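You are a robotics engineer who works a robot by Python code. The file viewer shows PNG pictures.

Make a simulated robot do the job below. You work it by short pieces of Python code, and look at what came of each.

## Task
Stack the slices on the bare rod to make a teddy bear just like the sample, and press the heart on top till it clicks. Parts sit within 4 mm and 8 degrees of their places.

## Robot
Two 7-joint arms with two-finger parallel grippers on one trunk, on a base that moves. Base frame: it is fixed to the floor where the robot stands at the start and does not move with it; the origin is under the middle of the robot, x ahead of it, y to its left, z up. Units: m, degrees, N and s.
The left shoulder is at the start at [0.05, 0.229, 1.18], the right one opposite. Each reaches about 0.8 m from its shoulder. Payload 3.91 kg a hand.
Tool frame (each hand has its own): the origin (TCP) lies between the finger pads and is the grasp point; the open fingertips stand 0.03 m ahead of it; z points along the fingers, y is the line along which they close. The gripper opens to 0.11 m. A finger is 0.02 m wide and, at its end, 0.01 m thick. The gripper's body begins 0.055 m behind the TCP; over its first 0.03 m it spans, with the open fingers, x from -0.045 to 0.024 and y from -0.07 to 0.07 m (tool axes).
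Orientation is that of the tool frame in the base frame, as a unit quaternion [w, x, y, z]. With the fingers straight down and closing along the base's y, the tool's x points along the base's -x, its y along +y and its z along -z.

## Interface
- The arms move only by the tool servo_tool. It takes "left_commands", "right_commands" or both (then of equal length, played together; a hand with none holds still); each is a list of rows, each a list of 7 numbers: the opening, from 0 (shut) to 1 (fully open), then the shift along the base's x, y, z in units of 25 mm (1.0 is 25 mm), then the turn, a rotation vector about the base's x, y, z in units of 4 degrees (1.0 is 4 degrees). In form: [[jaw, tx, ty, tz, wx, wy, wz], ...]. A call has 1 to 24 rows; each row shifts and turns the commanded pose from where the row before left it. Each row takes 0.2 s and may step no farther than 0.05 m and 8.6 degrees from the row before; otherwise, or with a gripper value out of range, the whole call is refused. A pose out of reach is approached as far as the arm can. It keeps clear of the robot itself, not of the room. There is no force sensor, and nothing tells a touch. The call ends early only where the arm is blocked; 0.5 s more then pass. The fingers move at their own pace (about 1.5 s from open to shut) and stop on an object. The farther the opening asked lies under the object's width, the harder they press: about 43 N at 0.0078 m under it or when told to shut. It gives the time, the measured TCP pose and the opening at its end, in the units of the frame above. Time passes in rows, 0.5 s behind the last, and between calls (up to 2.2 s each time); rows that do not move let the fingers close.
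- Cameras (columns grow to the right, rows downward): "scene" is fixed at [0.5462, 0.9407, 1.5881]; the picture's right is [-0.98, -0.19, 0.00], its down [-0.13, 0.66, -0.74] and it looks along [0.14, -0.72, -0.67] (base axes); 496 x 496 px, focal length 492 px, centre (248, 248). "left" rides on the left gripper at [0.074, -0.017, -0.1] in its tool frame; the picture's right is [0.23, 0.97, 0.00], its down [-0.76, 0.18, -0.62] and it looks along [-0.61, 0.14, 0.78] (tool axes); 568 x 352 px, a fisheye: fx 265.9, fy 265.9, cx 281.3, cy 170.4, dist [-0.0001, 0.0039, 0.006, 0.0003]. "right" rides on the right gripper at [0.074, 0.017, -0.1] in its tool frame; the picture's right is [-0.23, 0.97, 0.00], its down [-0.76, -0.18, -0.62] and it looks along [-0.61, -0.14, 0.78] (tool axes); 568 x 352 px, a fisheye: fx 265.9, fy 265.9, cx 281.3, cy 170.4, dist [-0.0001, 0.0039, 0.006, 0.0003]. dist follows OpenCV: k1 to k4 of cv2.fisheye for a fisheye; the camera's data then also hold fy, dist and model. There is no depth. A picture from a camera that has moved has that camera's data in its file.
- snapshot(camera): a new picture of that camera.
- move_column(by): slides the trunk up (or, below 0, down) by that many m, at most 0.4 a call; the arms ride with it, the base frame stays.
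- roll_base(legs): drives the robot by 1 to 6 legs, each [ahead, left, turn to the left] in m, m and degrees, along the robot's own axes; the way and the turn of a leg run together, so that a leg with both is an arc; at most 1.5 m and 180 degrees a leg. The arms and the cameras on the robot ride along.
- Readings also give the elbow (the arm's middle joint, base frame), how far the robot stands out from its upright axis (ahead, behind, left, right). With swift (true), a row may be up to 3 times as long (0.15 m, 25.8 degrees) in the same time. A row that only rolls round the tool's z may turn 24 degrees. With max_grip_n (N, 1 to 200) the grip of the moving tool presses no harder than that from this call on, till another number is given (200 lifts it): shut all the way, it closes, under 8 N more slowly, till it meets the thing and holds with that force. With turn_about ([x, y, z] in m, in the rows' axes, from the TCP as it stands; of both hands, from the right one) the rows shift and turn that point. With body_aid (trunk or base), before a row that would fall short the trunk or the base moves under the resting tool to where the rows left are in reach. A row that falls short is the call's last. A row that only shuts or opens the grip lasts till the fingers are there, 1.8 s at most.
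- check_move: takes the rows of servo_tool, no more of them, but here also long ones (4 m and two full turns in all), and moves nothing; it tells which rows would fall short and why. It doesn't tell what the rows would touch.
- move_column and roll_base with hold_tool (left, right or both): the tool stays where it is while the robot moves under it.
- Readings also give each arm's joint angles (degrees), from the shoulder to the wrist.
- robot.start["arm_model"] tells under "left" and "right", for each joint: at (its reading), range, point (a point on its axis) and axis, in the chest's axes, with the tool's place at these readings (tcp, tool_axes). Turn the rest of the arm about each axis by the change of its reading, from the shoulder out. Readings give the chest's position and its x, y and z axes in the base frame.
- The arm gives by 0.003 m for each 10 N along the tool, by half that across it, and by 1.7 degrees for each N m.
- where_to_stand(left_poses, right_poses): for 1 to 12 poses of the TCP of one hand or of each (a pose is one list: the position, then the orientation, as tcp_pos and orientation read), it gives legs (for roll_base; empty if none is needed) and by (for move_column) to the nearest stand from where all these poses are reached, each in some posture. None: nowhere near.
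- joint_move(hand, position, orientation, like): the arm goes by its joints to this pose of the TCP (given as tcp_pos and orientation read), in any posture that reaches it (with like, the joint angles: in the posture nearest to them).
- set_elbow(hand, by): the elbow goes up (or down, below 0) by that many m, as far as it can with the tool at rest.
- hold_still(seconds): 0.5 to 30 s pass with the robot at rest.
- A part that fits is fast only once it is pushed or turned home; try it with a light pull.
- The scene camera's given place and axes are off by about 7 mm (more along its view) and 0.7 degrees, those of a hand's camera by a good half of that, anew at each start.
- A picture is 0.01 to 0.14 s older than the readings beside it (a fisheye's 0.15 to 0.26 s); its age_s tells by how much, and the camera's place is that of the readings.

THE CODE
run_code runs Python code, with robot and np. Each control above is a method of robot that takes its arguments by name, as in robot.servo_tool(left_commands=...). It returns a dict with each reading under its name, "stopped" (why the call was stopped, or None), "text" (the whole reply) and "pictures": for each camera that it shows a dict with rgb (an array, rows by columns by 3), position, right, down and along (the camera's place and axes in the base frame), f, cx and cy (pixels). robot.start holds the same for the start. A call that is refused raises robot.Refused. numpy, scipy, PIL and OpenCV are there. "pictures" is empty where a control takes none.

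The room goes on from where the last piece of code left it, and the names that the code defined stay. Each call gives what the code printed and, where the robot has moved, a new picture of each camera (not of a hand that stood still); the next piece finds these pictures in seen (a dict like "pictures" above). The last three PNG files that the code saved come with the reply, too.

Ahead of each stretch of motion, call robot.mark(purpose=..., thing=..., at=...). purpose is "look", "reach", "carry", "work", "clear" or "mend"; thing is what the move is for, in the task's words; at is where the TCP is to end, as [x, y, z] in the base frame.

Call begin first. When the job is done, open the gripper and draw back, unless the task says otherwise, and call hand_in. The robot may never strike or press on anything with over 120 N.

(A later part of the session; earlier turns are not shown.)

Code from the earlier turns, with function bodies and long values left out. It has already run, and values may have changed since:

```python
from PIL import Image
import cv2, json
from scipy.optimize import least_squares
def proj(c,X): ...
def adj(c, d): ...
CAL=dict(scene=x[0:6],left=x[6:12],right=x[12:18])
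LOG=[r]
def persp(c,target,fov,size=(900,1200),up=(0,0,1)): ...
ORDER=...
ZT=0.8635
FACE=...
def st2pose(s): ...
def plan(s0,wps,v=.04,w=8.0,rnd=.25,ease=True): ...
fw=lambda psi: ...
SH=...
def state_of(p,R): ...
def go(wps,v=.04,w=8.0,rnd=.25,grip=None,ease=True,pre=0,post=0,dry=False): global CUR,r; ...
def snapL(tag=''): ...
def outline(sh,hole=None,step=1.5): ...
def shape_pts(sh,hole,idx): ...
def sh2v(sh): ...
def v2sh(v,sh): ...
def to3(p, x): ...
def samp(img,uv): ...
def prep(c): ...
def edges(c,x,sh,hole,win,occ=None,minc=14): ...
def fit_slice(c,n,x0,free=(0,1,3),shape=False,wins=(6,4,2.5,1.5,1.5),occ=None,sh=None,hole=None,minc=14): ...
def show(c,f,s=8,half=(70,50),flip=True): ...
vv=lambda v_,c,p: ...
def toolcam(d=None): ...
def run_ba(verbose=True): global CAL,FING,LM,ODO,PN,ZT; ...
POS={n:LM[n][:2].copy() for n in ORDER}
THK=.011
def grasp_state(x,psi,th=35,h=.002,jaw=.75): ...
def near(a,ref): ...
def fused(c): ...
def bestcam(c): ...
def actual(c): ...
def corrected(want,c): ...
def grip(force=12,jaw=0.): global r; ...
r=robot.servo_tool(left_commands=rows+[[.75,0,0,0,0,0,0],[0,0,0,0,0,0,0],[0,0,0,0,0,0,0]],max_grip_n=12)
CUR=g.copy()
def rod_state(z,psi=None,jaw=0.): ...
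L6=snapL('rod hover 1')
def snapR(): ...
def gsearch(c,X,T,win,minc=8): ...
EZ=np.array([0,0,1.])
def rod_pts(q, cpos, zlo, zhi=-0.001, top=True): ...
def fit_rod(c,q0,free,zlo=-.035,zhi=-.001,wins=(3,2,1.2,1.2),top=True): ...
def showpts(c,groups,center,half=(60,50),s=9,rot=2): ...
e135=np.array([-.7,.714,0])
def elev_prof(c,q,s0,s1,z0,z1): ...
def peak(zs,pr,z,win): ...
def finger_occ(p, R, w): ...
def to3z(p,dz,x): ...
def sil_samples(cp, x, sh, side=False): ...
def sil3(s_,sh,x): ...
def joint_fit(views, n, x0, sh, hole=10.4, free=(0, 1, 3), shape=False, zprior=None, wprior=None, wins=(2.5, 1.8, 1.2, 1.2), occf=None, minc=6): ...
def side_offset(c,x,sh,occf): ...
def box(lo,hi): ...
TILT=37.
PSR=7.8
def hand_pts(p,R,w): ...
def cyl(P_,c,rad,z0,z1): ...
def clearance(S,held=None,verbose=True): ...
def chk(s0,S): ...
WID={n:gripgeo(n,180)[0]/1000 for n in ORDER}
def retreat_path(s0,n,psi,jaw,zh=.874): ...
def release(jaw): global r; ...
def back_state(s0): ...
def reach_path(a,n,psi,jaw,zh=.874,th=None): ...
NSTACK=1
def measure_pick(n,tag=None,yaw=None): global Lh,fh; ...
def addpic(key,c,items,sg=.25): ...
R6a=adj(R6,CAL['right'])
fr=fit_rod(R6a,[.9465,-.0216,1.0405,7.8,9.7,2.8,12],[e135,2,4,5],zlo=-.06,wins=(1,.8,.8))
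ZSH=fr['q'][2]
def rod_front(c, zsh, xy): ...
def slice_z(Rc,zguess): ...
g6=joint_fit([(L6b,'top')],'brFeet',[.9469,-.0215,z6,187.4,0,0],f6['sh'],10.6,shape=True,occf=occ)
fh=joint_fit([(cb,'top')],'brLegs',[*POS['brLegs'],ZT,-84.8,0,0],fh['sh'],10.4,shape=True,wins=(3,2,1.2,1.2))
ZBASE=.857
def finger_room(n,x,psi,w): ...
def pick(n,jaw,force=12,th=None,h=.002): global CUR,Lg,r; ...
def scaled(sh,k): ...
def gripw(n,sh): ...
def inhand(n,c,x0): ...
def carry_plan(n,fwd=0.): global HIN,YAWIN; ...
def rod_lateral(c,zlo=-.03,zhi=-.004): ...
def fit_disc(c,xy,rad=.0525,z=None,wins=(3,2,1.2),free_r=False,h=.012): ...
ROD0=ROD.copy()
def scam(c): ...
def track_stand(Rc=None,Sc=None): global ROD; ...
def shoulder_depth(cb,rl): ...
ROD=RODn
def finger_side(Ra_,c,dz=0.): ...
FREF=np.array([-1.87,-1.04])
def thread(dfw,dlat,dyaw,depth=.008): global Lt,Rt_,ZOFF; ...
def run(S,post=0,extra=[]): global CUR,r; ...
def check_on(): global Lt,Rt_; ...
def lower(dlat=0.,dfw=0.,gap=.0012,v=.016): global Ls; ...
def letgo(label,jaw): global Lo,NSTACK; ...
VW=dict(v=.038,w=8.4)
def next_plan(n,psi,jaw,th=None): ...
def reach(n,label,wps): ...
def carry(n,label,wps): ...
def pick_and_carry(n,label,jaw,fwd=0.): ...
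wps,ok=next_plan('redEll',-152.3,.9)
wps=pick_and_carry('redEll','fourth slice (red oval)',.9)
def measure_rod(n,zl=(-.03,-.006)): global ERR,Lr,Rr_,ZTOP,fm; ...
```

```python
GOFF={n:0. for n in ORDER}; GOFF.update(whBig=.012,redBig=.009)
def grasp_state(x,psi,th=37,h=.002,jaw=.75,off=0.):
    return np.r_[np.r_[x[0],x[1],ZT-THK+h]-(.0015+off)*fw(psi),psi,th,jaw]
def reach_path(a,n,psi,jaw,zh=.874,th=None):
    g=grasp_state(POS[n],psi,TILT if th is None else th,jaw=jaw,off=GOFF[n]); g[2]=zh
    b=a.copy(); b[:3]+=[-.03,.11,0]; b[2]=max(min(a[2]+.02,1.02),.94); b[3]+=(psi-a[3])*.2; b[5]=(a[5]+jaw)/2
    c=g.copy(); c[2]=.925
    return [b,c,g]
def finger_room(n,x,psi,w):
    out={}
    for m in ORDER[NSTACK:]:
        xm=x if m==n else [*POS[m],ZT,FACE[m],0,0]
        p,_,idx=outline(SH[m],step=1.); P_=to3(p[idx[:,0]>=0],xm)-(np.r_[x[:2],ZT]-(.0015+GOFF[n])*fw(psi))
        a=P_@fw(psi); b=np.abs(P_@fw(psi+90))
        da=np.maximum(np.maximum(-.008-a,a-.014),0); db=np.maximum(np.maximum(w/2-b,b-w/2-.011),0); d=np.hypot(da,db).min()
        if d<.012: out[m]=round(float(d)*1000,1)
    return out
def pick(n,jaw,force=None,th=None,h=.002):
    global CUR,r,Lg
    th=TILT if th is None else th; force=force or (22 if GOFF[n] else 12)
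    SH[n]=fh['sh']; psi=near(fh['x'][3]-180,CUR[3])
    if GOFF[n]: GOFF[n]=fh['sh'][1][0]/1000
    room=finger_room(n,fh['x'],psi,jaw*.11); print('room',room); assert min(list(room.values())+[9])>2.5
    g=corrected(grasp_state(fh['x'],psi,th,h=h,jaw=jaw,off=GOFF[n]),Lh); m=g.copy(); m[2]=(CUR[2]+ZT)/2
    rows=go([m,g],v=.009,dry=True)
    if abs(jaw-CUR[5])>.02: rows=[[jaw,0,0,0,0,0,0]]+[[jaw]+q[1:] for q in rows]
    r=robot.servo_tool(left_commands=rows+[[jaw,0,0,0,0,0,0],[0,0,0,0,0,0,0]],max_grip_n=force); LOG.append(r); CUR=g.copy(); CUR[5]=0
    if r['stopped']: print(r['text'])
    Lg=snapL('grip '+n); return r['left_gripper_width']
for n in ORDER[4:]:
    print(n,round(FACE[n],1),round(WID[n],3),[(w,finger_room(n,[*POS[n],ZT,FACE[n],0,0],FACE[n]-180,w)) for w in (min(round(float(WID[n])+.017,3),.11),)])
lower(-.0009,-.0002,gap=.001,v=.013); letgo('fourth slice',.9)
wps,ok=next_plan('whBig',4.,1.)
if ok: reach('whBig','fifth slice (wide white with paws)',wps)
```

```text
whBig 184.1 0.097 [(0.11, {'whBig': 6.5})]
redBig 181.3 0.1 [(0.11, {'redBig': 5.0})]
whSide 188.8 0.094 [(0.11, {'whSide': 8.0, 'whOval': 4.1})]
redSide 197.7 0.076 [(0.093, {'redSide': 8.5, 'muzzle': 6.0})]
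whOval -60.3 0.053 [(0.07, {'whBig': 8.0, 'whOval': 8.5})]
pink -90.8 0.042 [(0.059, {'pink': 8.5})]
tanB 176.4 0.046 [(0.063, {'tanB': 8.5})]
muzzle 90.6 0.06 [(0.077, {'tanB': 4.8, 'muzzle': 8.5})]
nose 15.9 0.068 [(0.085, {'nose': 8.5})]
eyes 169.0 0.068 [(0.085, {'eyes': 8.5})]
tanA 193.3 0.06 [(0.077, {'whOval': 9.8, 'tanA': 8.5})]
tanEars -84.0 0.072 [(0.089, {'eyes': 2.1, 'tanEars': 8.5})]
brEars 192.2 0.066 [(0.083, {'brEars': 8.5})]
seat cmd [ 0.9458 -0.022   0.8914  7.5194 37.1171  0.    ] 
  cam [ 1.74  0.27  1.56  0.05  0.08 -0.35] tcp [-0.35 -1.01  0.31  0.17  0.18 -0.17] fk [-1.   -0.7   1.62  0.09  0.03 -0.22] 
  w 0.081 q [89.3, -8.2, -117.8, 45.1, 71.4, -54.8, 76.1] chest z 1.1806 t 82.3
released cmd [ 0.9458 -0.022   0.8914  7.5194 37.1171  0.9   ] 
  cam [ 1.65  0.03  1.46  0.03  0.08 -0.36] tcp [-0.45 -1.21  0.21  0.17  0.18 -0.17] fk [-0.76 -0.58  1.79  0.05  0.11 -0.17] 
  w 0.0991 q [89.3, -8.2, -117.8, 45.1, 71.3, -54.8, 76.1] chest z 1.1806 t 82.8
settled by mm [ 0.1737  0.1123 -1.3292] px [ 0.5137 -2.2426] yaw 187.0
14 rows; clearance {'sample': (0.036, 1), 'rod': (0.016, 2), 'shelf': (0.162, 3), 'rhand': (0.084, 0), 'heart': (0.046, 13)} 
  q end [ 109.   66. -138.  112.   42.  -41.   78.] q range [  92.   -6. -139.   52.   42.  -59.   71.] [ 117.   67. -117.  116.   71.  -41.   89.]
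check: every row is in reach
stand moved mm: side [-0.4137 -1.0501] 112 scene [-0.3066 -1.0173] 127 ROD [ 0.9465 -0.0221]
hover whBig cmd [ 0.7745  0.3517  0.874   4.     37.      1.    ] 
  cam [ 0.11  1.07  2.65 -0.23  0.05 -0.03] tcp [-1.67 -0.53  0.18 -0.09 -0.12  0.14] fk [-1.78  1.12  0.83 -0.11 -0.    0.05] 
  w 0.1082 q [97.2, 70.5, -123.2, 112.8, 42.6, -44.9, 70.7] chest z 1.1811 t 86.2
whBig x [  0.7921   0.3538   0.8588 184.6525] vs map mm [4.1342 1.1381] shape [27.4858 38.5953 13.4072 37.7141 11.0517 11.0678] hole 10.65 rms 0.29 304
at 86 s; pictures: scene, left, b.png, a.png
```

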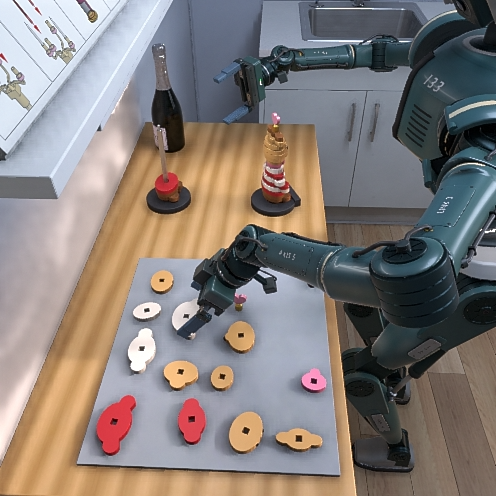

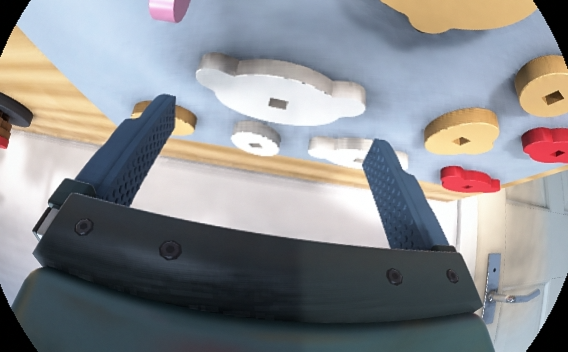

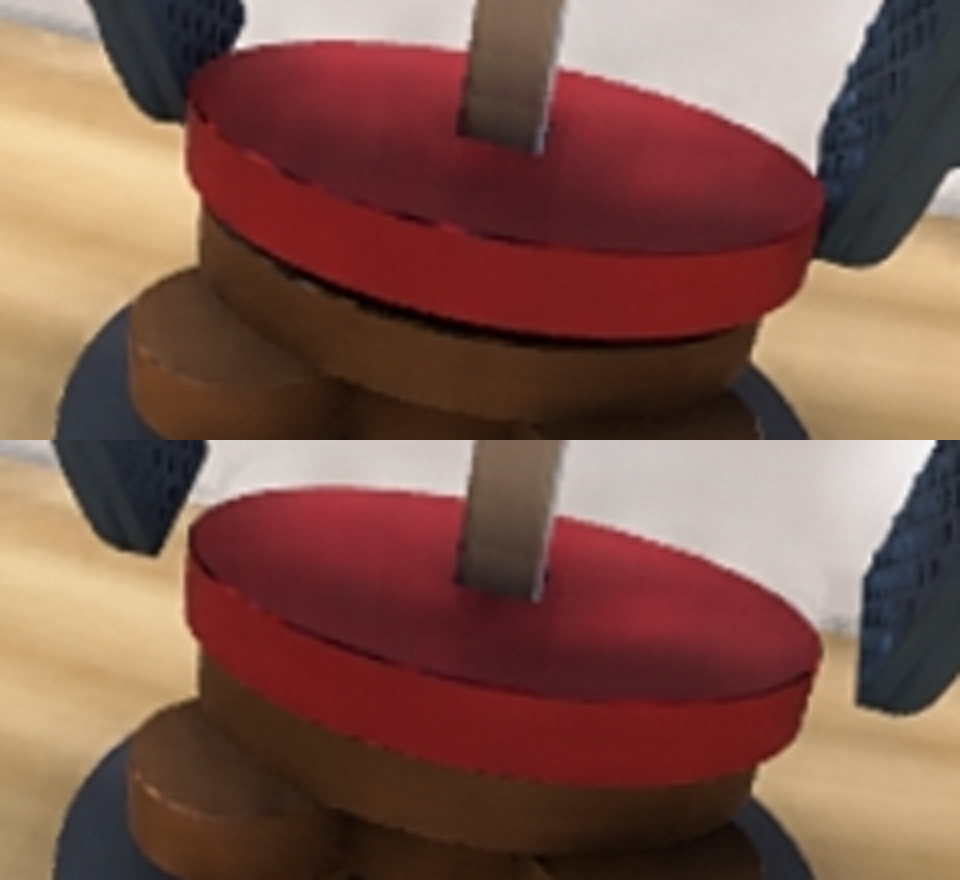

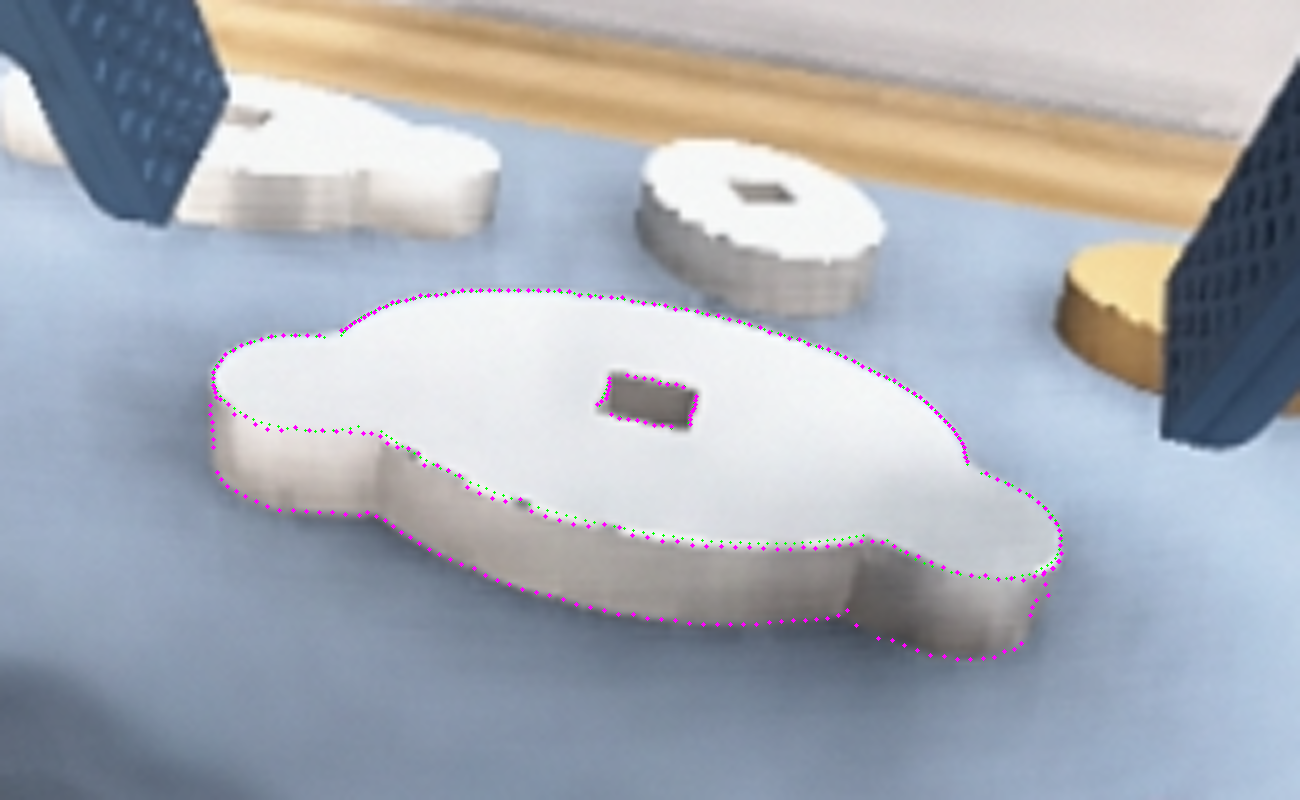

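```python
def blend_map(n,k=.25):
    d=(np.r_[POS[n],0]-np.r_[fh['x'][:2],0])@fw(CUR[3]); fh['x'][:3]+=np.clip(k*d,-.0012,.0012)*fw(CUR[3])
blend_map('whBig')
wps=pick_and_carry('whBig','fifth slice (wide white with paws)',1.)
```

```text
room {'whBig': 6.2}
grip whBig cmd [ 0.7771  0.3518  0.8484  4.8063 37.008   0.    ] 
  cam [-0.45  0.64  1.56  0.05  0.03  0.02] tcp [-0.6   0.01  1.94  0.05  0.12  0.06] fk [-1.04 -1.    2.25 -0.    0.05  0.03] 
  w 0.095 q [92.6, 68.0, -122.6, 110.0, 38.1, -43.3, 75.6] chest z 1.1818 t 88.4
grip width 0.095 fitted 97.56368779212343
in hand: scale 0.9709 hole from apex fwd,left,up mm [13.6055  0.3377  9.2733] yaw -0.17 rms 0.27
15 rows; clearance {'sample': (0.081, 13), 'rod': (0.032, 12), 'shelf': (0.052, 12), 'rhand': (0.095, 14), 'heart': (0.041, 0), 'held-rod': (0.013, 14), 'held-heart': (0.041, 0)} 
  q end [ 104.   -3. -103.   53.   75.  -72.   69.] q range [  95.   -3. -122.   53.   42.  -73.   68.] [ 108.   70. -103.  114.   75.  -45.   79.]
check: every row is in reach
NOT CARRIED
at 88 s; pictures: scene, left, b.png
```

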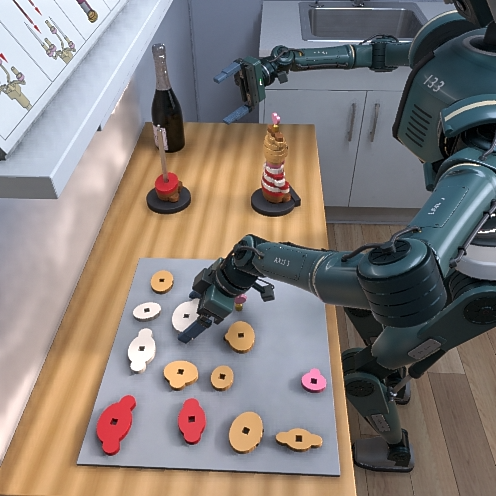

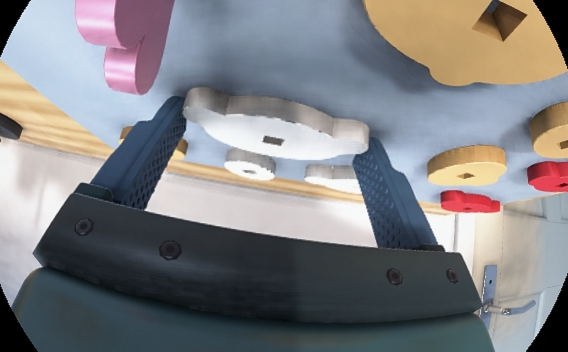

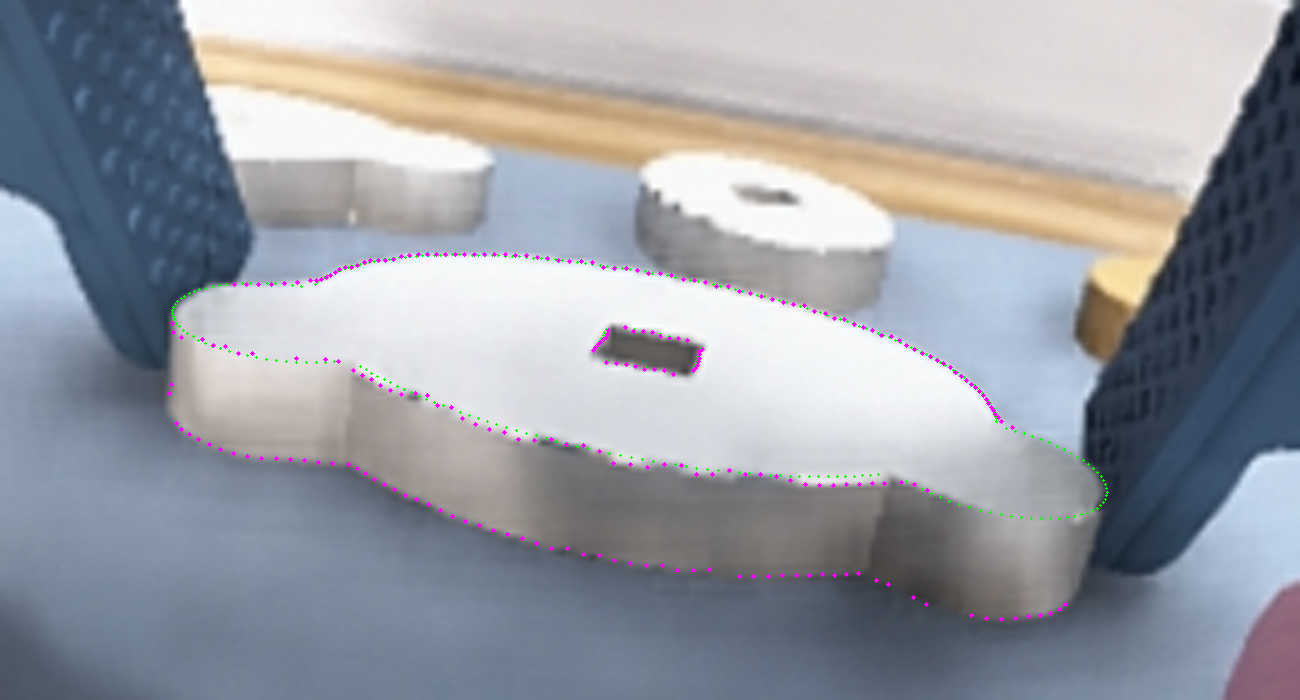

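```python
WOFF=-1.7
wps,f,cb=carry_plan('whBig'); carry('whBig','fifth slice (wide white with paws)',wps)
```

```text
in hand: scale 0.979 hole from apex fwd,left,up mm [14.1562  0.3945  9.0631] yaw -0.17 rms 0.27
over rod whBig cmd [ 0.9321 -0.0237  1.0662  7.9653 37.0693  0.    ] 
  cam [-1.79  0.29  0.63 -0.14 -0.09 -0.13] tcp [-1.67  0.43  0.37 -0.28 -0.03 -0.16] fk [-2.8   0.42  1.35 -0.16 -0.05 -0.12] 
  w 0.095 q [103.8, -2.4, -102.0, 54.9, 74.2, -72.5, 69.4] chest z 1.1823 t 91.8
OFFSET mm: depth -7.72 lateral 2.45 yaw 0.15 | t,df,dz [-0.1  -1.42 -0.29] resid [-0.1 -0.1  0.  -0.9 -1.6 -0.4] size only -6.20 pitch,roll [ 0.2 -0. ]
top z: side 1.0773 size 1.0775 thk 0.0125 rod off track -0.08 rod seen -1.35 side 9.73 rms 0.24 hole 10.47
at 92 s; pictures: scene, left, a.png
```

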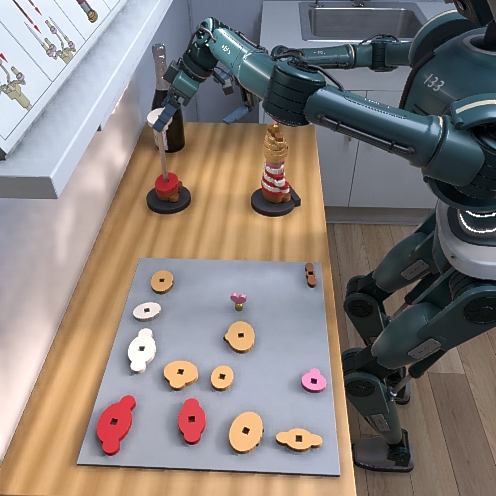

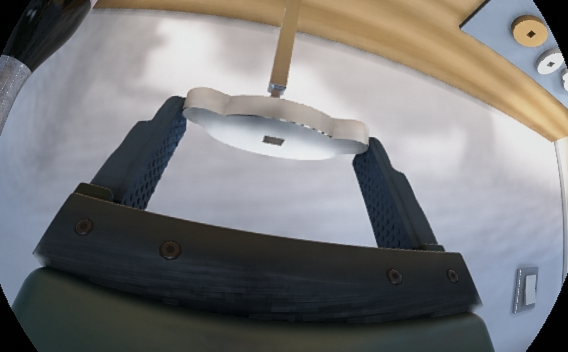

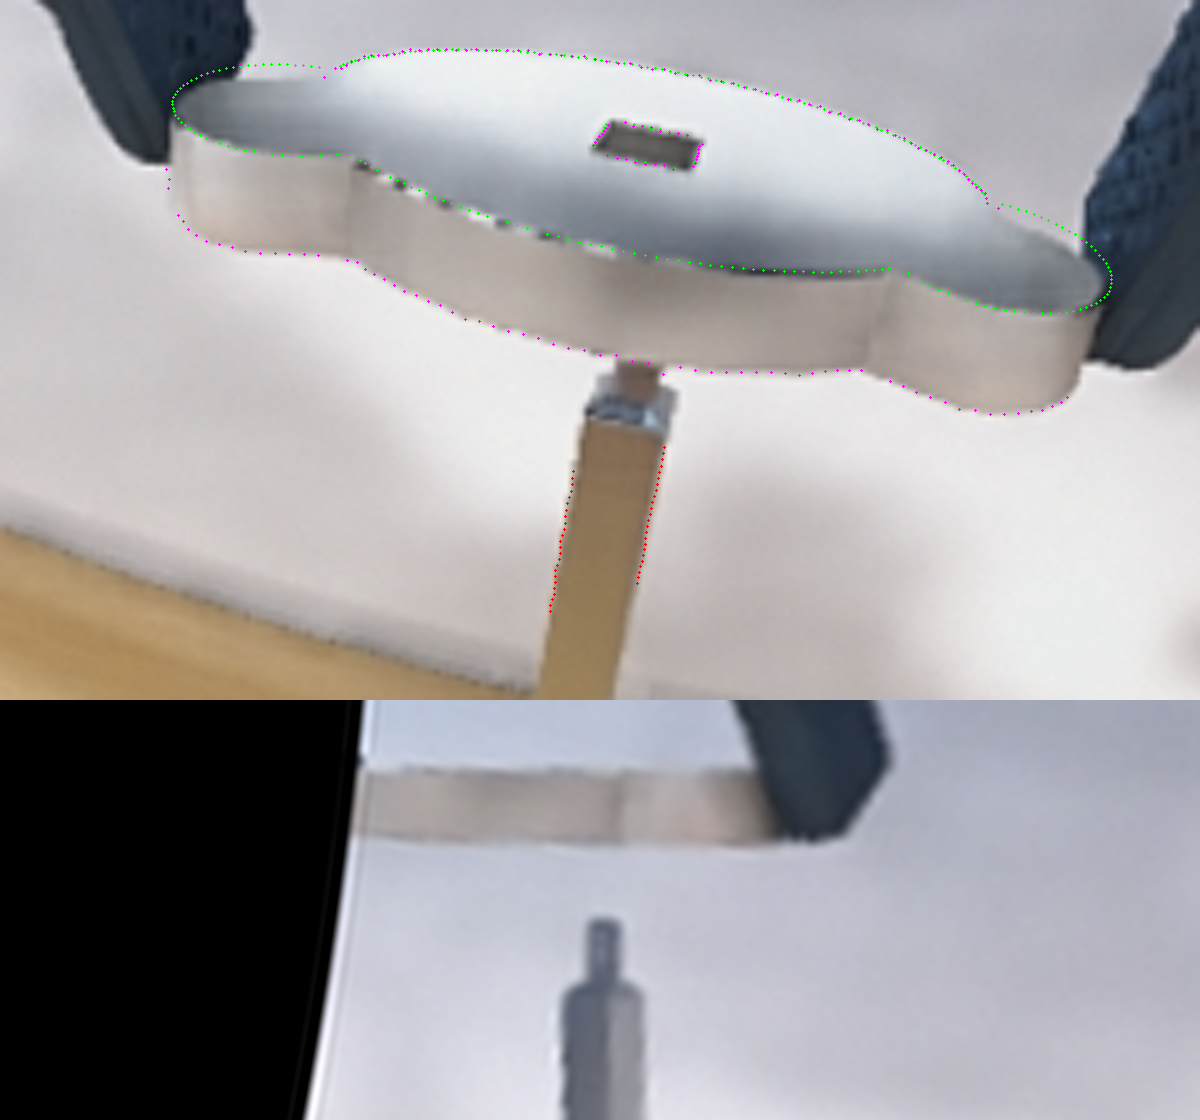

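```python
def edges(c,x,sh,hole,win,occ=None,minc=14,gate=45):
    img=prep(c); p,n,idx=outline(sh,hole); X=to3(p,x); uv=proj(c,X)
    tg_=proj(c,to3(p+.2*np.c_[-n[:,1],n[:,0]],x))-uv; tg_/=np.linalg.norm(tg_,axis=1)[:,None]
    nn=np.c_[tg_[:,1],-tg_[:,0]]; o=proj(c,to3(p+.2*n,x))-uv; nn*=np.sign((nn*o).sum(1))[:,None]
    ring=np.array([[np.cos(a)*9.,np.sin(a)*9.] for a in np.arange(0,6.28,np.pi/2)]+[[0,12],[0,-12],[0,15],[0,-15]]); top=np.median(samp(img,proj(c,to3(ring,x))),0)
    if win<2.6: top=samp(img,uv-(win+1.5)*nn)[:,None]
    ts=np.arange(-win-2,win+2.01,.2); pr=samp(img,uv[:,None]+ts[None,:,None]*nn[:,None])
    g=np.linalg.norm(pr[:,4:]-pr[:,:-4],axis=2)/.8; tg2=ts[2:-2]
    inner=np.linalg.norm(samp(img,uv[:,None]+(tg2[None,:,None]-1.8)*nn[:,None])-top,axis=2)
    sc_=g*np.exp(-.5*(tg2/win)**2)*np.exp(-.5*(inner/gate)**2)*(np.abs(tg2)<=win)
    k=sc_.argmax(1); off=np.zeros(len(k)); gv=g[np.arange(len(k)),k]
    for i,kk in enumerate(k):
        a=max(kk-5,0);b=min(kk+6,g.shape[1]); kk=a+g[i,a:b].argmax(); a=max(kk-5,0);b=min(kk+6,g.shape[1])
        w=np.clip(g[i,a:b]-.5*g[i,kk],0,None); off[i]=(w*tg2[a:b]).sum()/(w.sum()+1e-9)
    Hh,Ww=c['rgb'].shape[:2]
    ok=(gv>minc)&(inner[np.arange(len(k)),k]<75)&(uv[:,0]>3)&(uv[:,0]<Ww-3)&(uv[:,1]>3)&(uv[:,1]<Hh-3)
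    if occ is not None: ok&=~occ(X,uv,p)
    return idx[ok],(uv+off[:,None]*nn)[ok],nn[ok]
def finger_occ(p,R,w):
    def occ(cp,X,mg=.0012):
        a=(cp-p)@R; B=(X-p)@R; hit=np.zeros(len(X),bool)
        for sy in(1,-1):
            lo=np.array([-.0105-mg,w/2+.0016,-.07]);hi=np.array([.0105+mg,w/2+.016,.028+mg])
            if sy<0: lo[1],hi[1]=-hi[1],-lo[1]
            d=B-a; t0=(lo-a)/d;t1=(hi-a)/d; tn=np.minimum(t0,t1).max(1);tf=np.maximum(t0,t1).min(1)
            hit|=(tn<tf)&(tn<1.0)
        return hit
    return occ
p,R=fused(Lr); HIN=R.T@(np.r_[.9409,-.0222,1.0773]-p)*[1,0,1]+[0,.0004,0]
measure_rod('whBig'); print(sh2v(fm['sh']),sh2v(SH['whBig']))
def notch(sh):
    t=np.linspace(0,np.pi/2,2000); P_=np.c_[sh[0][2]*np.cos(t),sh[0][3]*np.sin(t)]; f,s_,a,b=sh[1]; return P_[np.argmax(((P_[:,0]-f)/a)**2+((P_[:,1]-s_)/b)**2<1)]
Ra_=adj(Rr_,CAL['right']); cb=bestcam(Lr); nt=notch(fm['sh']); X=to3z(np.tile(nt,(6,1)),np.linspace(-.009,-.003,6),fm['x']); print(nt,X[0],fm['x'])
q0=fr['q'].copy(); q0[:2]+=ROD-ROD0; rq=fit_rod(Ra_,q0,[e135],zlo=-.016,zhi=-.002,top=False,wins=(1.5,1))['q']
vw=persp(Ra_,[*ROD,1.055],12,(1200,420))
for d in(-9,-8,-7,-6,-5):
    X=to3z(nt[None],[-.005],np.r_[np.r_[rq[:2],1.0773]+d/1e3*fw(PSR)+ERR['lat']*fw(PSR+90),fm['x'][3:]]); print(d,proj(vw,X))
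im=vw['rgb'][85:130].astype(float).mean((0,2)); print(600+im[600:645].argmin())
```

```text
over rod whBig cmd [ 0.9321 -0.0237  1.0662  7.9653 37.0693  0.    ] 
  cam [-1.79  0.29  0.63 -0.14 -0.09 -0.13] tcp [-1.67  0.43  0.37 -0.28 -0.03 -0.16] fk [-2.8   0.42  1.35 -0.16 -0.05 -0.12] 
  w 0.095 q [103.8, -2.4, -102.0, 54.9, 74.2, -72.5, 69.4] chest z 1.1823 t 91.8
OFFSET mm: depth -6.18 lateral 2.76 yaw 0.32 | t,df,dz [-0.65 -2.2   0.33] resid [-0.8 -0.8 -0.4 -0.3 -2.4  0.4] size only -3.33 pitch,roll [0.4 0.1]
top z: side 1.0773 size 1.0765 thk 0.0125 rod off track -0.07 rod seen -1.35 side 9.73 rms 0.3 hole 10.71
[26.6031 37.1998 13.3761 36.4031 10.2072 11.2017] [27.4858 38.5953 13.4072 37.7141 11.0517 11.0678]
[18.5058 26.7246] [ 0.9265 -0.0507  1.0683] [  0.941   -0.0217   1.0773 188.1184   0.       0.    ]
-9 [[626.0763 109.1292]]
-8 [[630.0561 109.0205]]
-7 [[634.014  108.9124]]
-6 [[637.9501 108.8049]]
-5 [[641.8647 108.698 ]]
614
at 92 s; pictures: a.png
```

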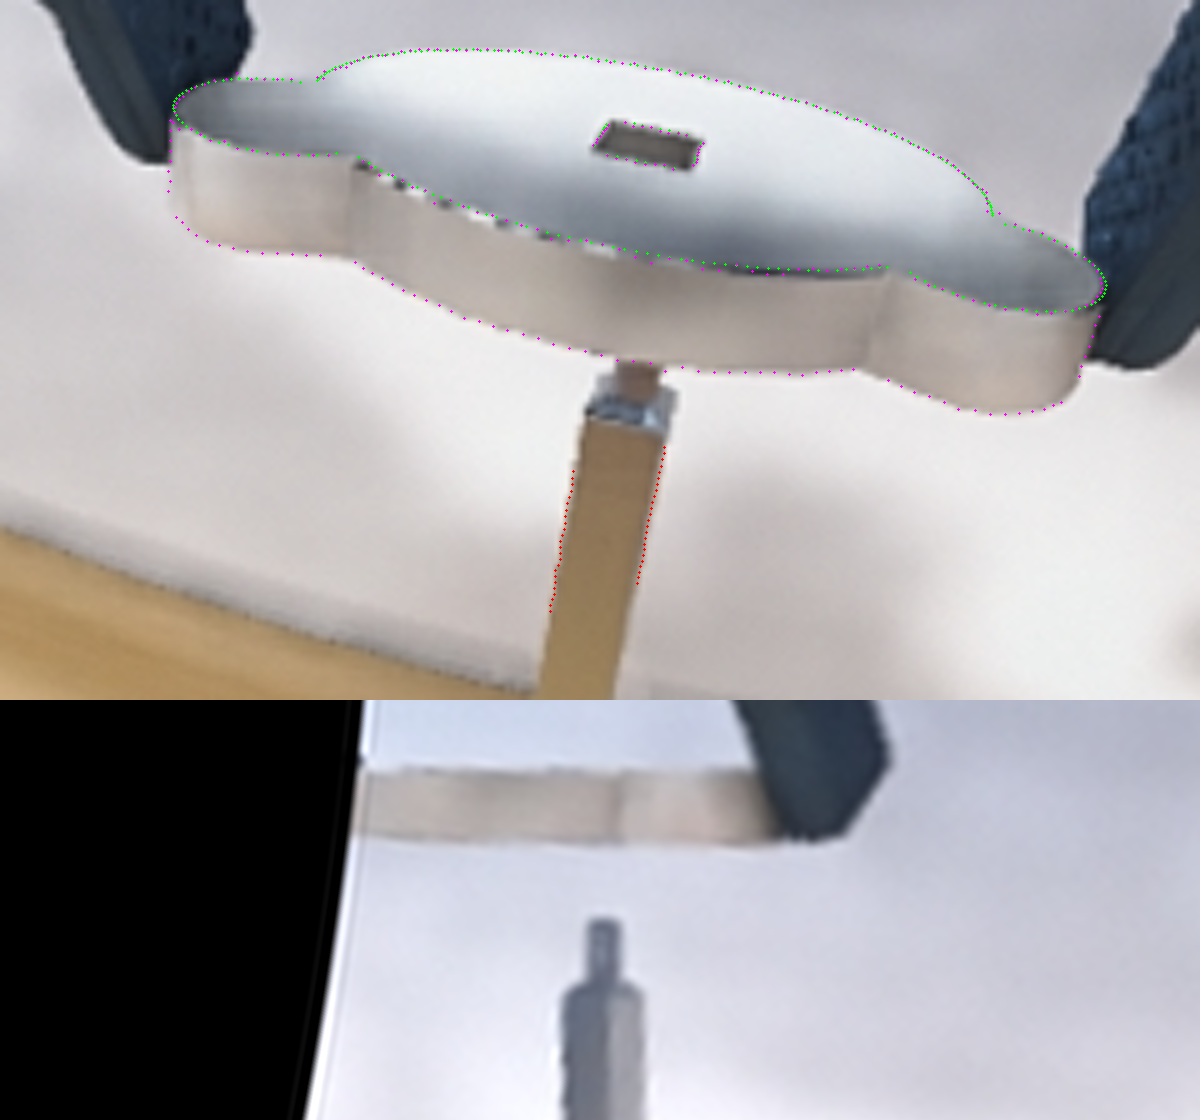

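```python
def overlay_side(Ra_,c,x,sh,dfw,dlat,dz,size=(1500,560),fov=11):
    vw=persp(Ra_,[*(np.r_[ROD,0]-.008*e135)[:2],x[2]-.008],fov,size); im=vw['rgb'].astype(float); im=np.clip((im-im.mean())*1.5+150,0,255).astype(np.uint8)
    po,_,idx=outline(sh,step=.7); po=po[idx[:,0]>=0]
    for dz_ in(0,-THK):
        for u_ in proj(vw,to3z(po,np.full(len(po),dz_),x)): cv2.circle(im,(int(u_[0]),int(u_[1])),1,(0,200,0),-1)
    if len(sh)>1:
        for sg in(1,-1):
            for u_ in proj(vw,to3z(np.tile(notch(sh)*[1,sg],(12,1)),np.linspace(-THK,0,12),x)): cv2.circle(im,(int(u_[0]),int(u_[1])),1,(255,0,0),-1)
    p,R=fused(c); w=c['read']['left_gripper_width']; p=p+dfw*fw(PSR)+dlat*fw(PSR+90)+dz*EZ+np.r_[fr['q'][:2]-ROD0,0]
    for u_ in proj(vw,p+box((-.0097,-w/2-.01,0),(.0097,-w/2,.028))@R.T): cv2.circle(im,(int(u_[0]),int(u_[1])),1,(255,255,0),-1)
    return im
x=np.r_[np.r_[rq[:2],1.0773]-.0062*fw(PSR)+ERR['lat']*fw(PSR+90),fm['x'][3:]]
A_=overlay_side(Ra_,Lr,x,scaled(fm['sh'],1.012),-.0022,.0015,.0003)
x6=np.r_[np.r_[fr['q'][:2],1.079]+.0013*fw(PSR)-.00027*fw(PSR+90),187.5,0,0]
B_=overlay_side(R6a,L6,x6,g6['sh'],0,0,0)
Image.fromarray(np.vstack([A_,B_])).save('a.png')
```

```text
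at 92 s; pictures: a.png
```

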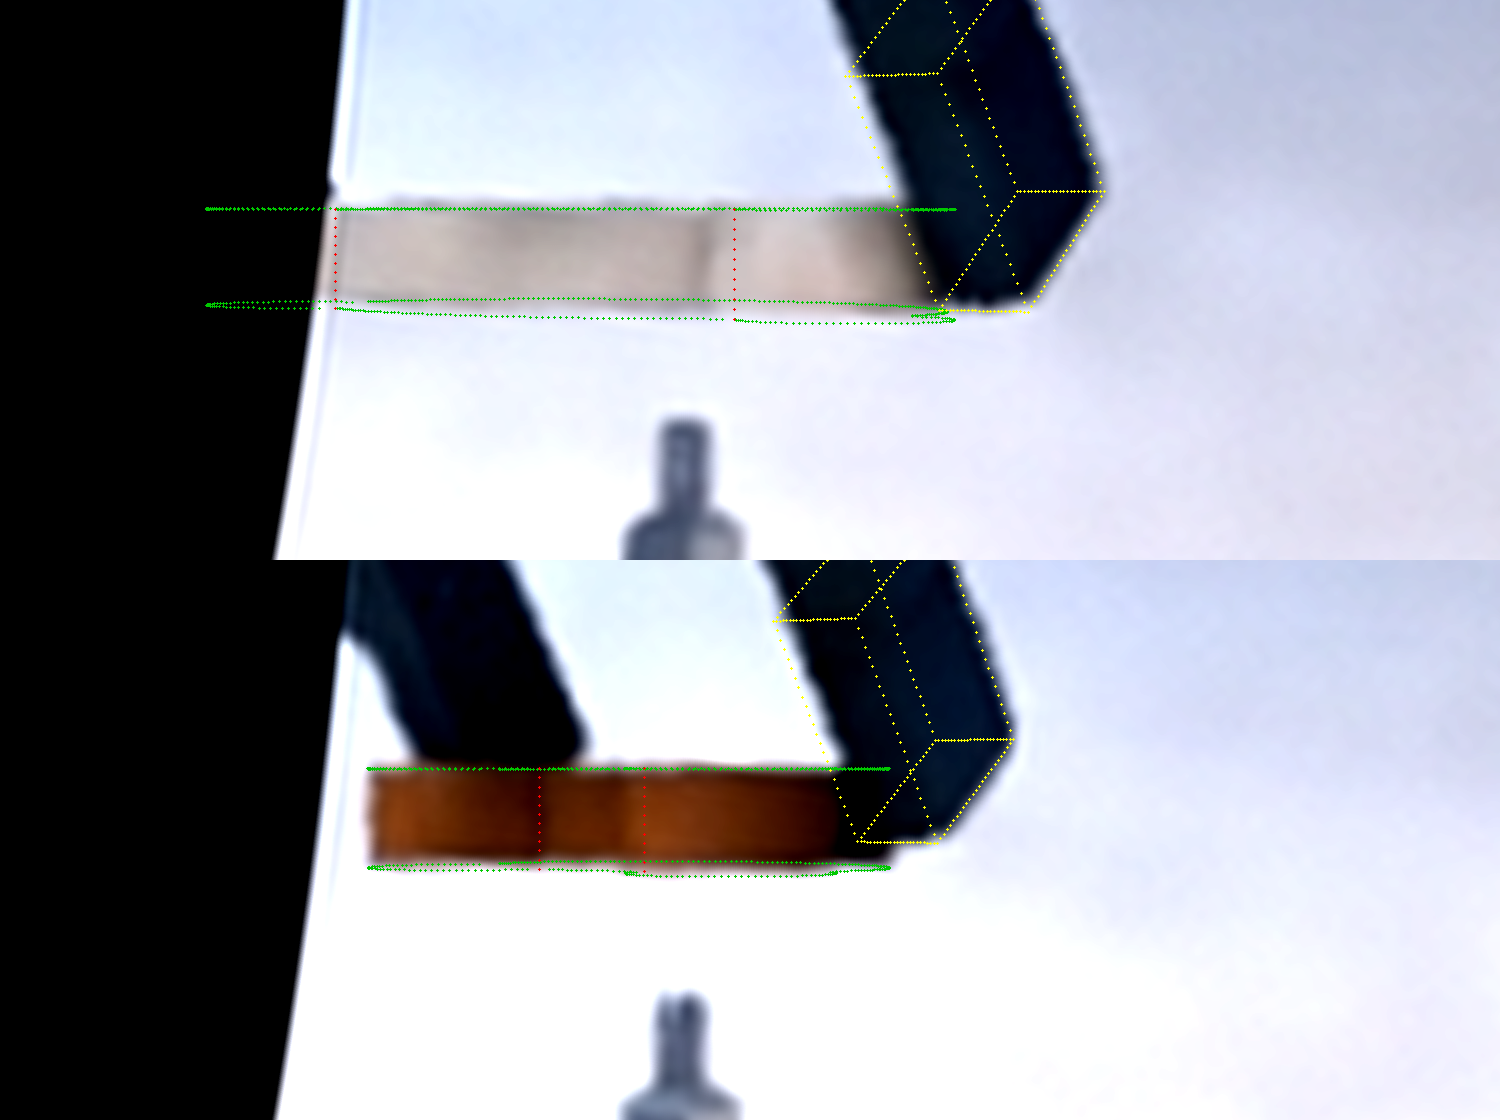

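```python
t1=CUR.copy(); t1[:3]+=.008*fw(PSR)-.0027*fw(PSR+90); t1[2]-=.004; t1[3]-=.3
go([t1],v=.006,post=2)
p,R=fused(Lr); HIN=R.T@(fm['x'][:3]-p)
measure_rod('whBig')
Ra_=adj(Rr_,CAL['right']); q0=fr['q'].copy(); q0[:2]+=ROD-ROD0; rq=fit_rod(Ra_,q0,[e135],zlo=-.016,zhi=-.002,top=False,wins=(1.5,1))['q']
x=np.r_[np.r_[rq[:2],ZTOP]+ERR['fw']*fw(PSR)+ERR['lat']*fw(PSR+90),fm['x'][3:]]
Image.fromarray(overlay_side(Ra_,Lr,x,scaled(fm['sh'],1.012),0,0,0)).save('b.png')
```

```text
over rod whBig cmd [ 0.9404 -0.0253  1.0622  7.6653 37.0693  0.    ] 
  cam [-1.   -0.8   1.    0.16 -0.01 -0.14] tcp [-1.17  0.52  0.67  0.13 -0.03 -0.19] fk [-2.17  1.04  1.    0.16 -0.03 -0.14] 
  w 0.095 q [102.7, -3.9, -101.9, 51.1, 74.1, -71.6, 67.4] chest z 1.1823 t 92.7
OFFSET mm: depth 4.52 lateral -1.67 yaw 0.37 | t,df,dz [-0.3  -0.43 -0.37] resid [-0.4 -0.4 -0.9  0.8 -0.5 -0.5] size only 5.25 pitch,roll [0.5 0. ]
top z: side 1.0725 size 1.0727 thk 0.0125 rod off track -0.14 rod seen 0.02 side 9.81 rms 0.3 hole 10.79
at 93 s; pictures: scene, left, a.png, b.png
```

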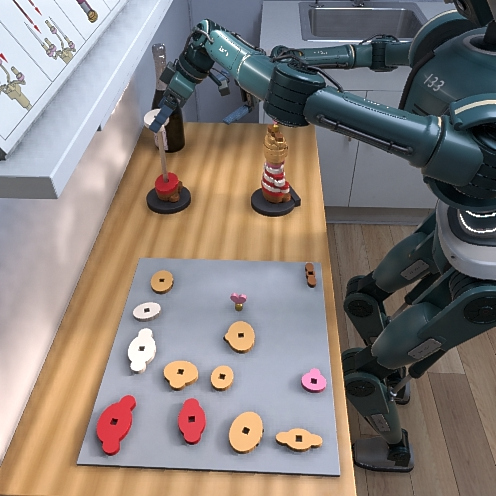

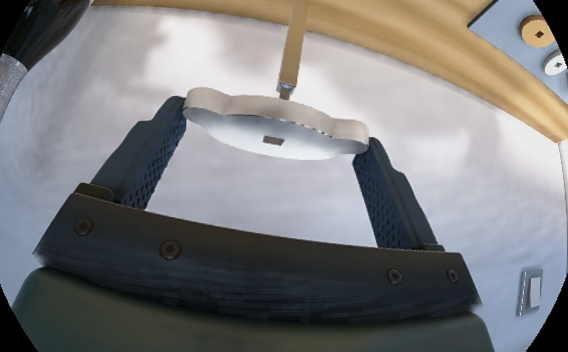

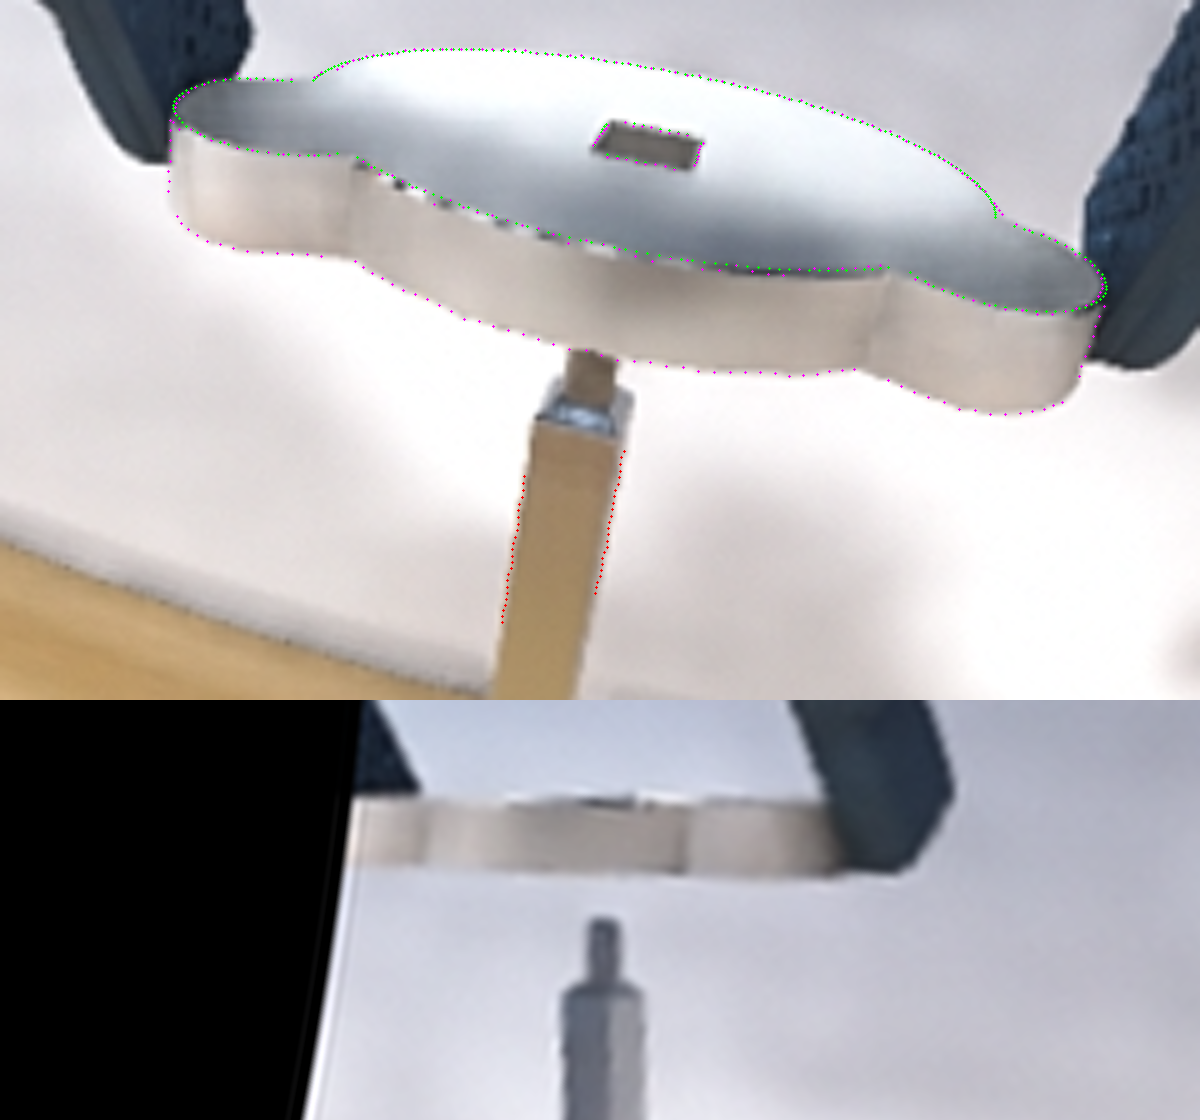

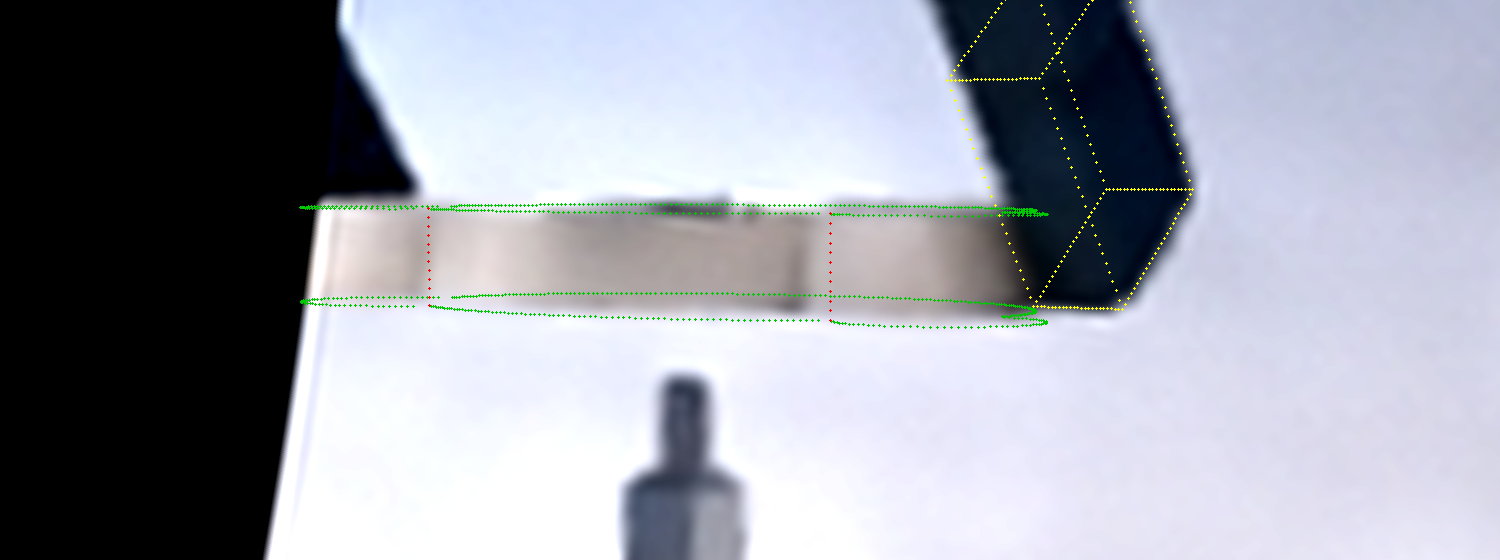

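```python
t1=CUR.copy(); t1[:3]-=ERR['fw']*fw(PSR)+ERR['lat']*fw(PSR+90); t1[2]-=.003; t1[3]-=.3
go([t1],v=.006,post=2)
measure_rod('whBig')
```

```text
over rod whBig cmd [ 0.9357 -0.0242  1.0592  7.3653 37.0693  0.    ] 
  cam [ 1.19  0.44  1.56 -0.08  0.03 -0.25] tcp [-1.65 -0.58  0.87 -0.04 -0.03 -0.16] fk [-1.93 -0.2   0.68 -0.1  -0.08 -0.14] 
  w 0.095 q [102.7, -2.9, -102.0, 53.5, 73.7, -71.5, 68.4] chest z 1.1823 t 93.4
OFFSET mm: depth 1.38 lateral -0.80 yaw -0.14 | t,df,dz [ 0.09 -0.32 -1.18] resid [ 0.1  0.1 -0.3  0.2 -0.4 -1.5] size only 1.61 pitch,roll [0.5 0.1]
top z: side 1.0685 size 1.0698 thk 0.0126 rod off track -0.46 rod seen 0.40 side 9.71 rms 0.29 hole 10.73
at 93 s; pictures: scene, left, a.png
```

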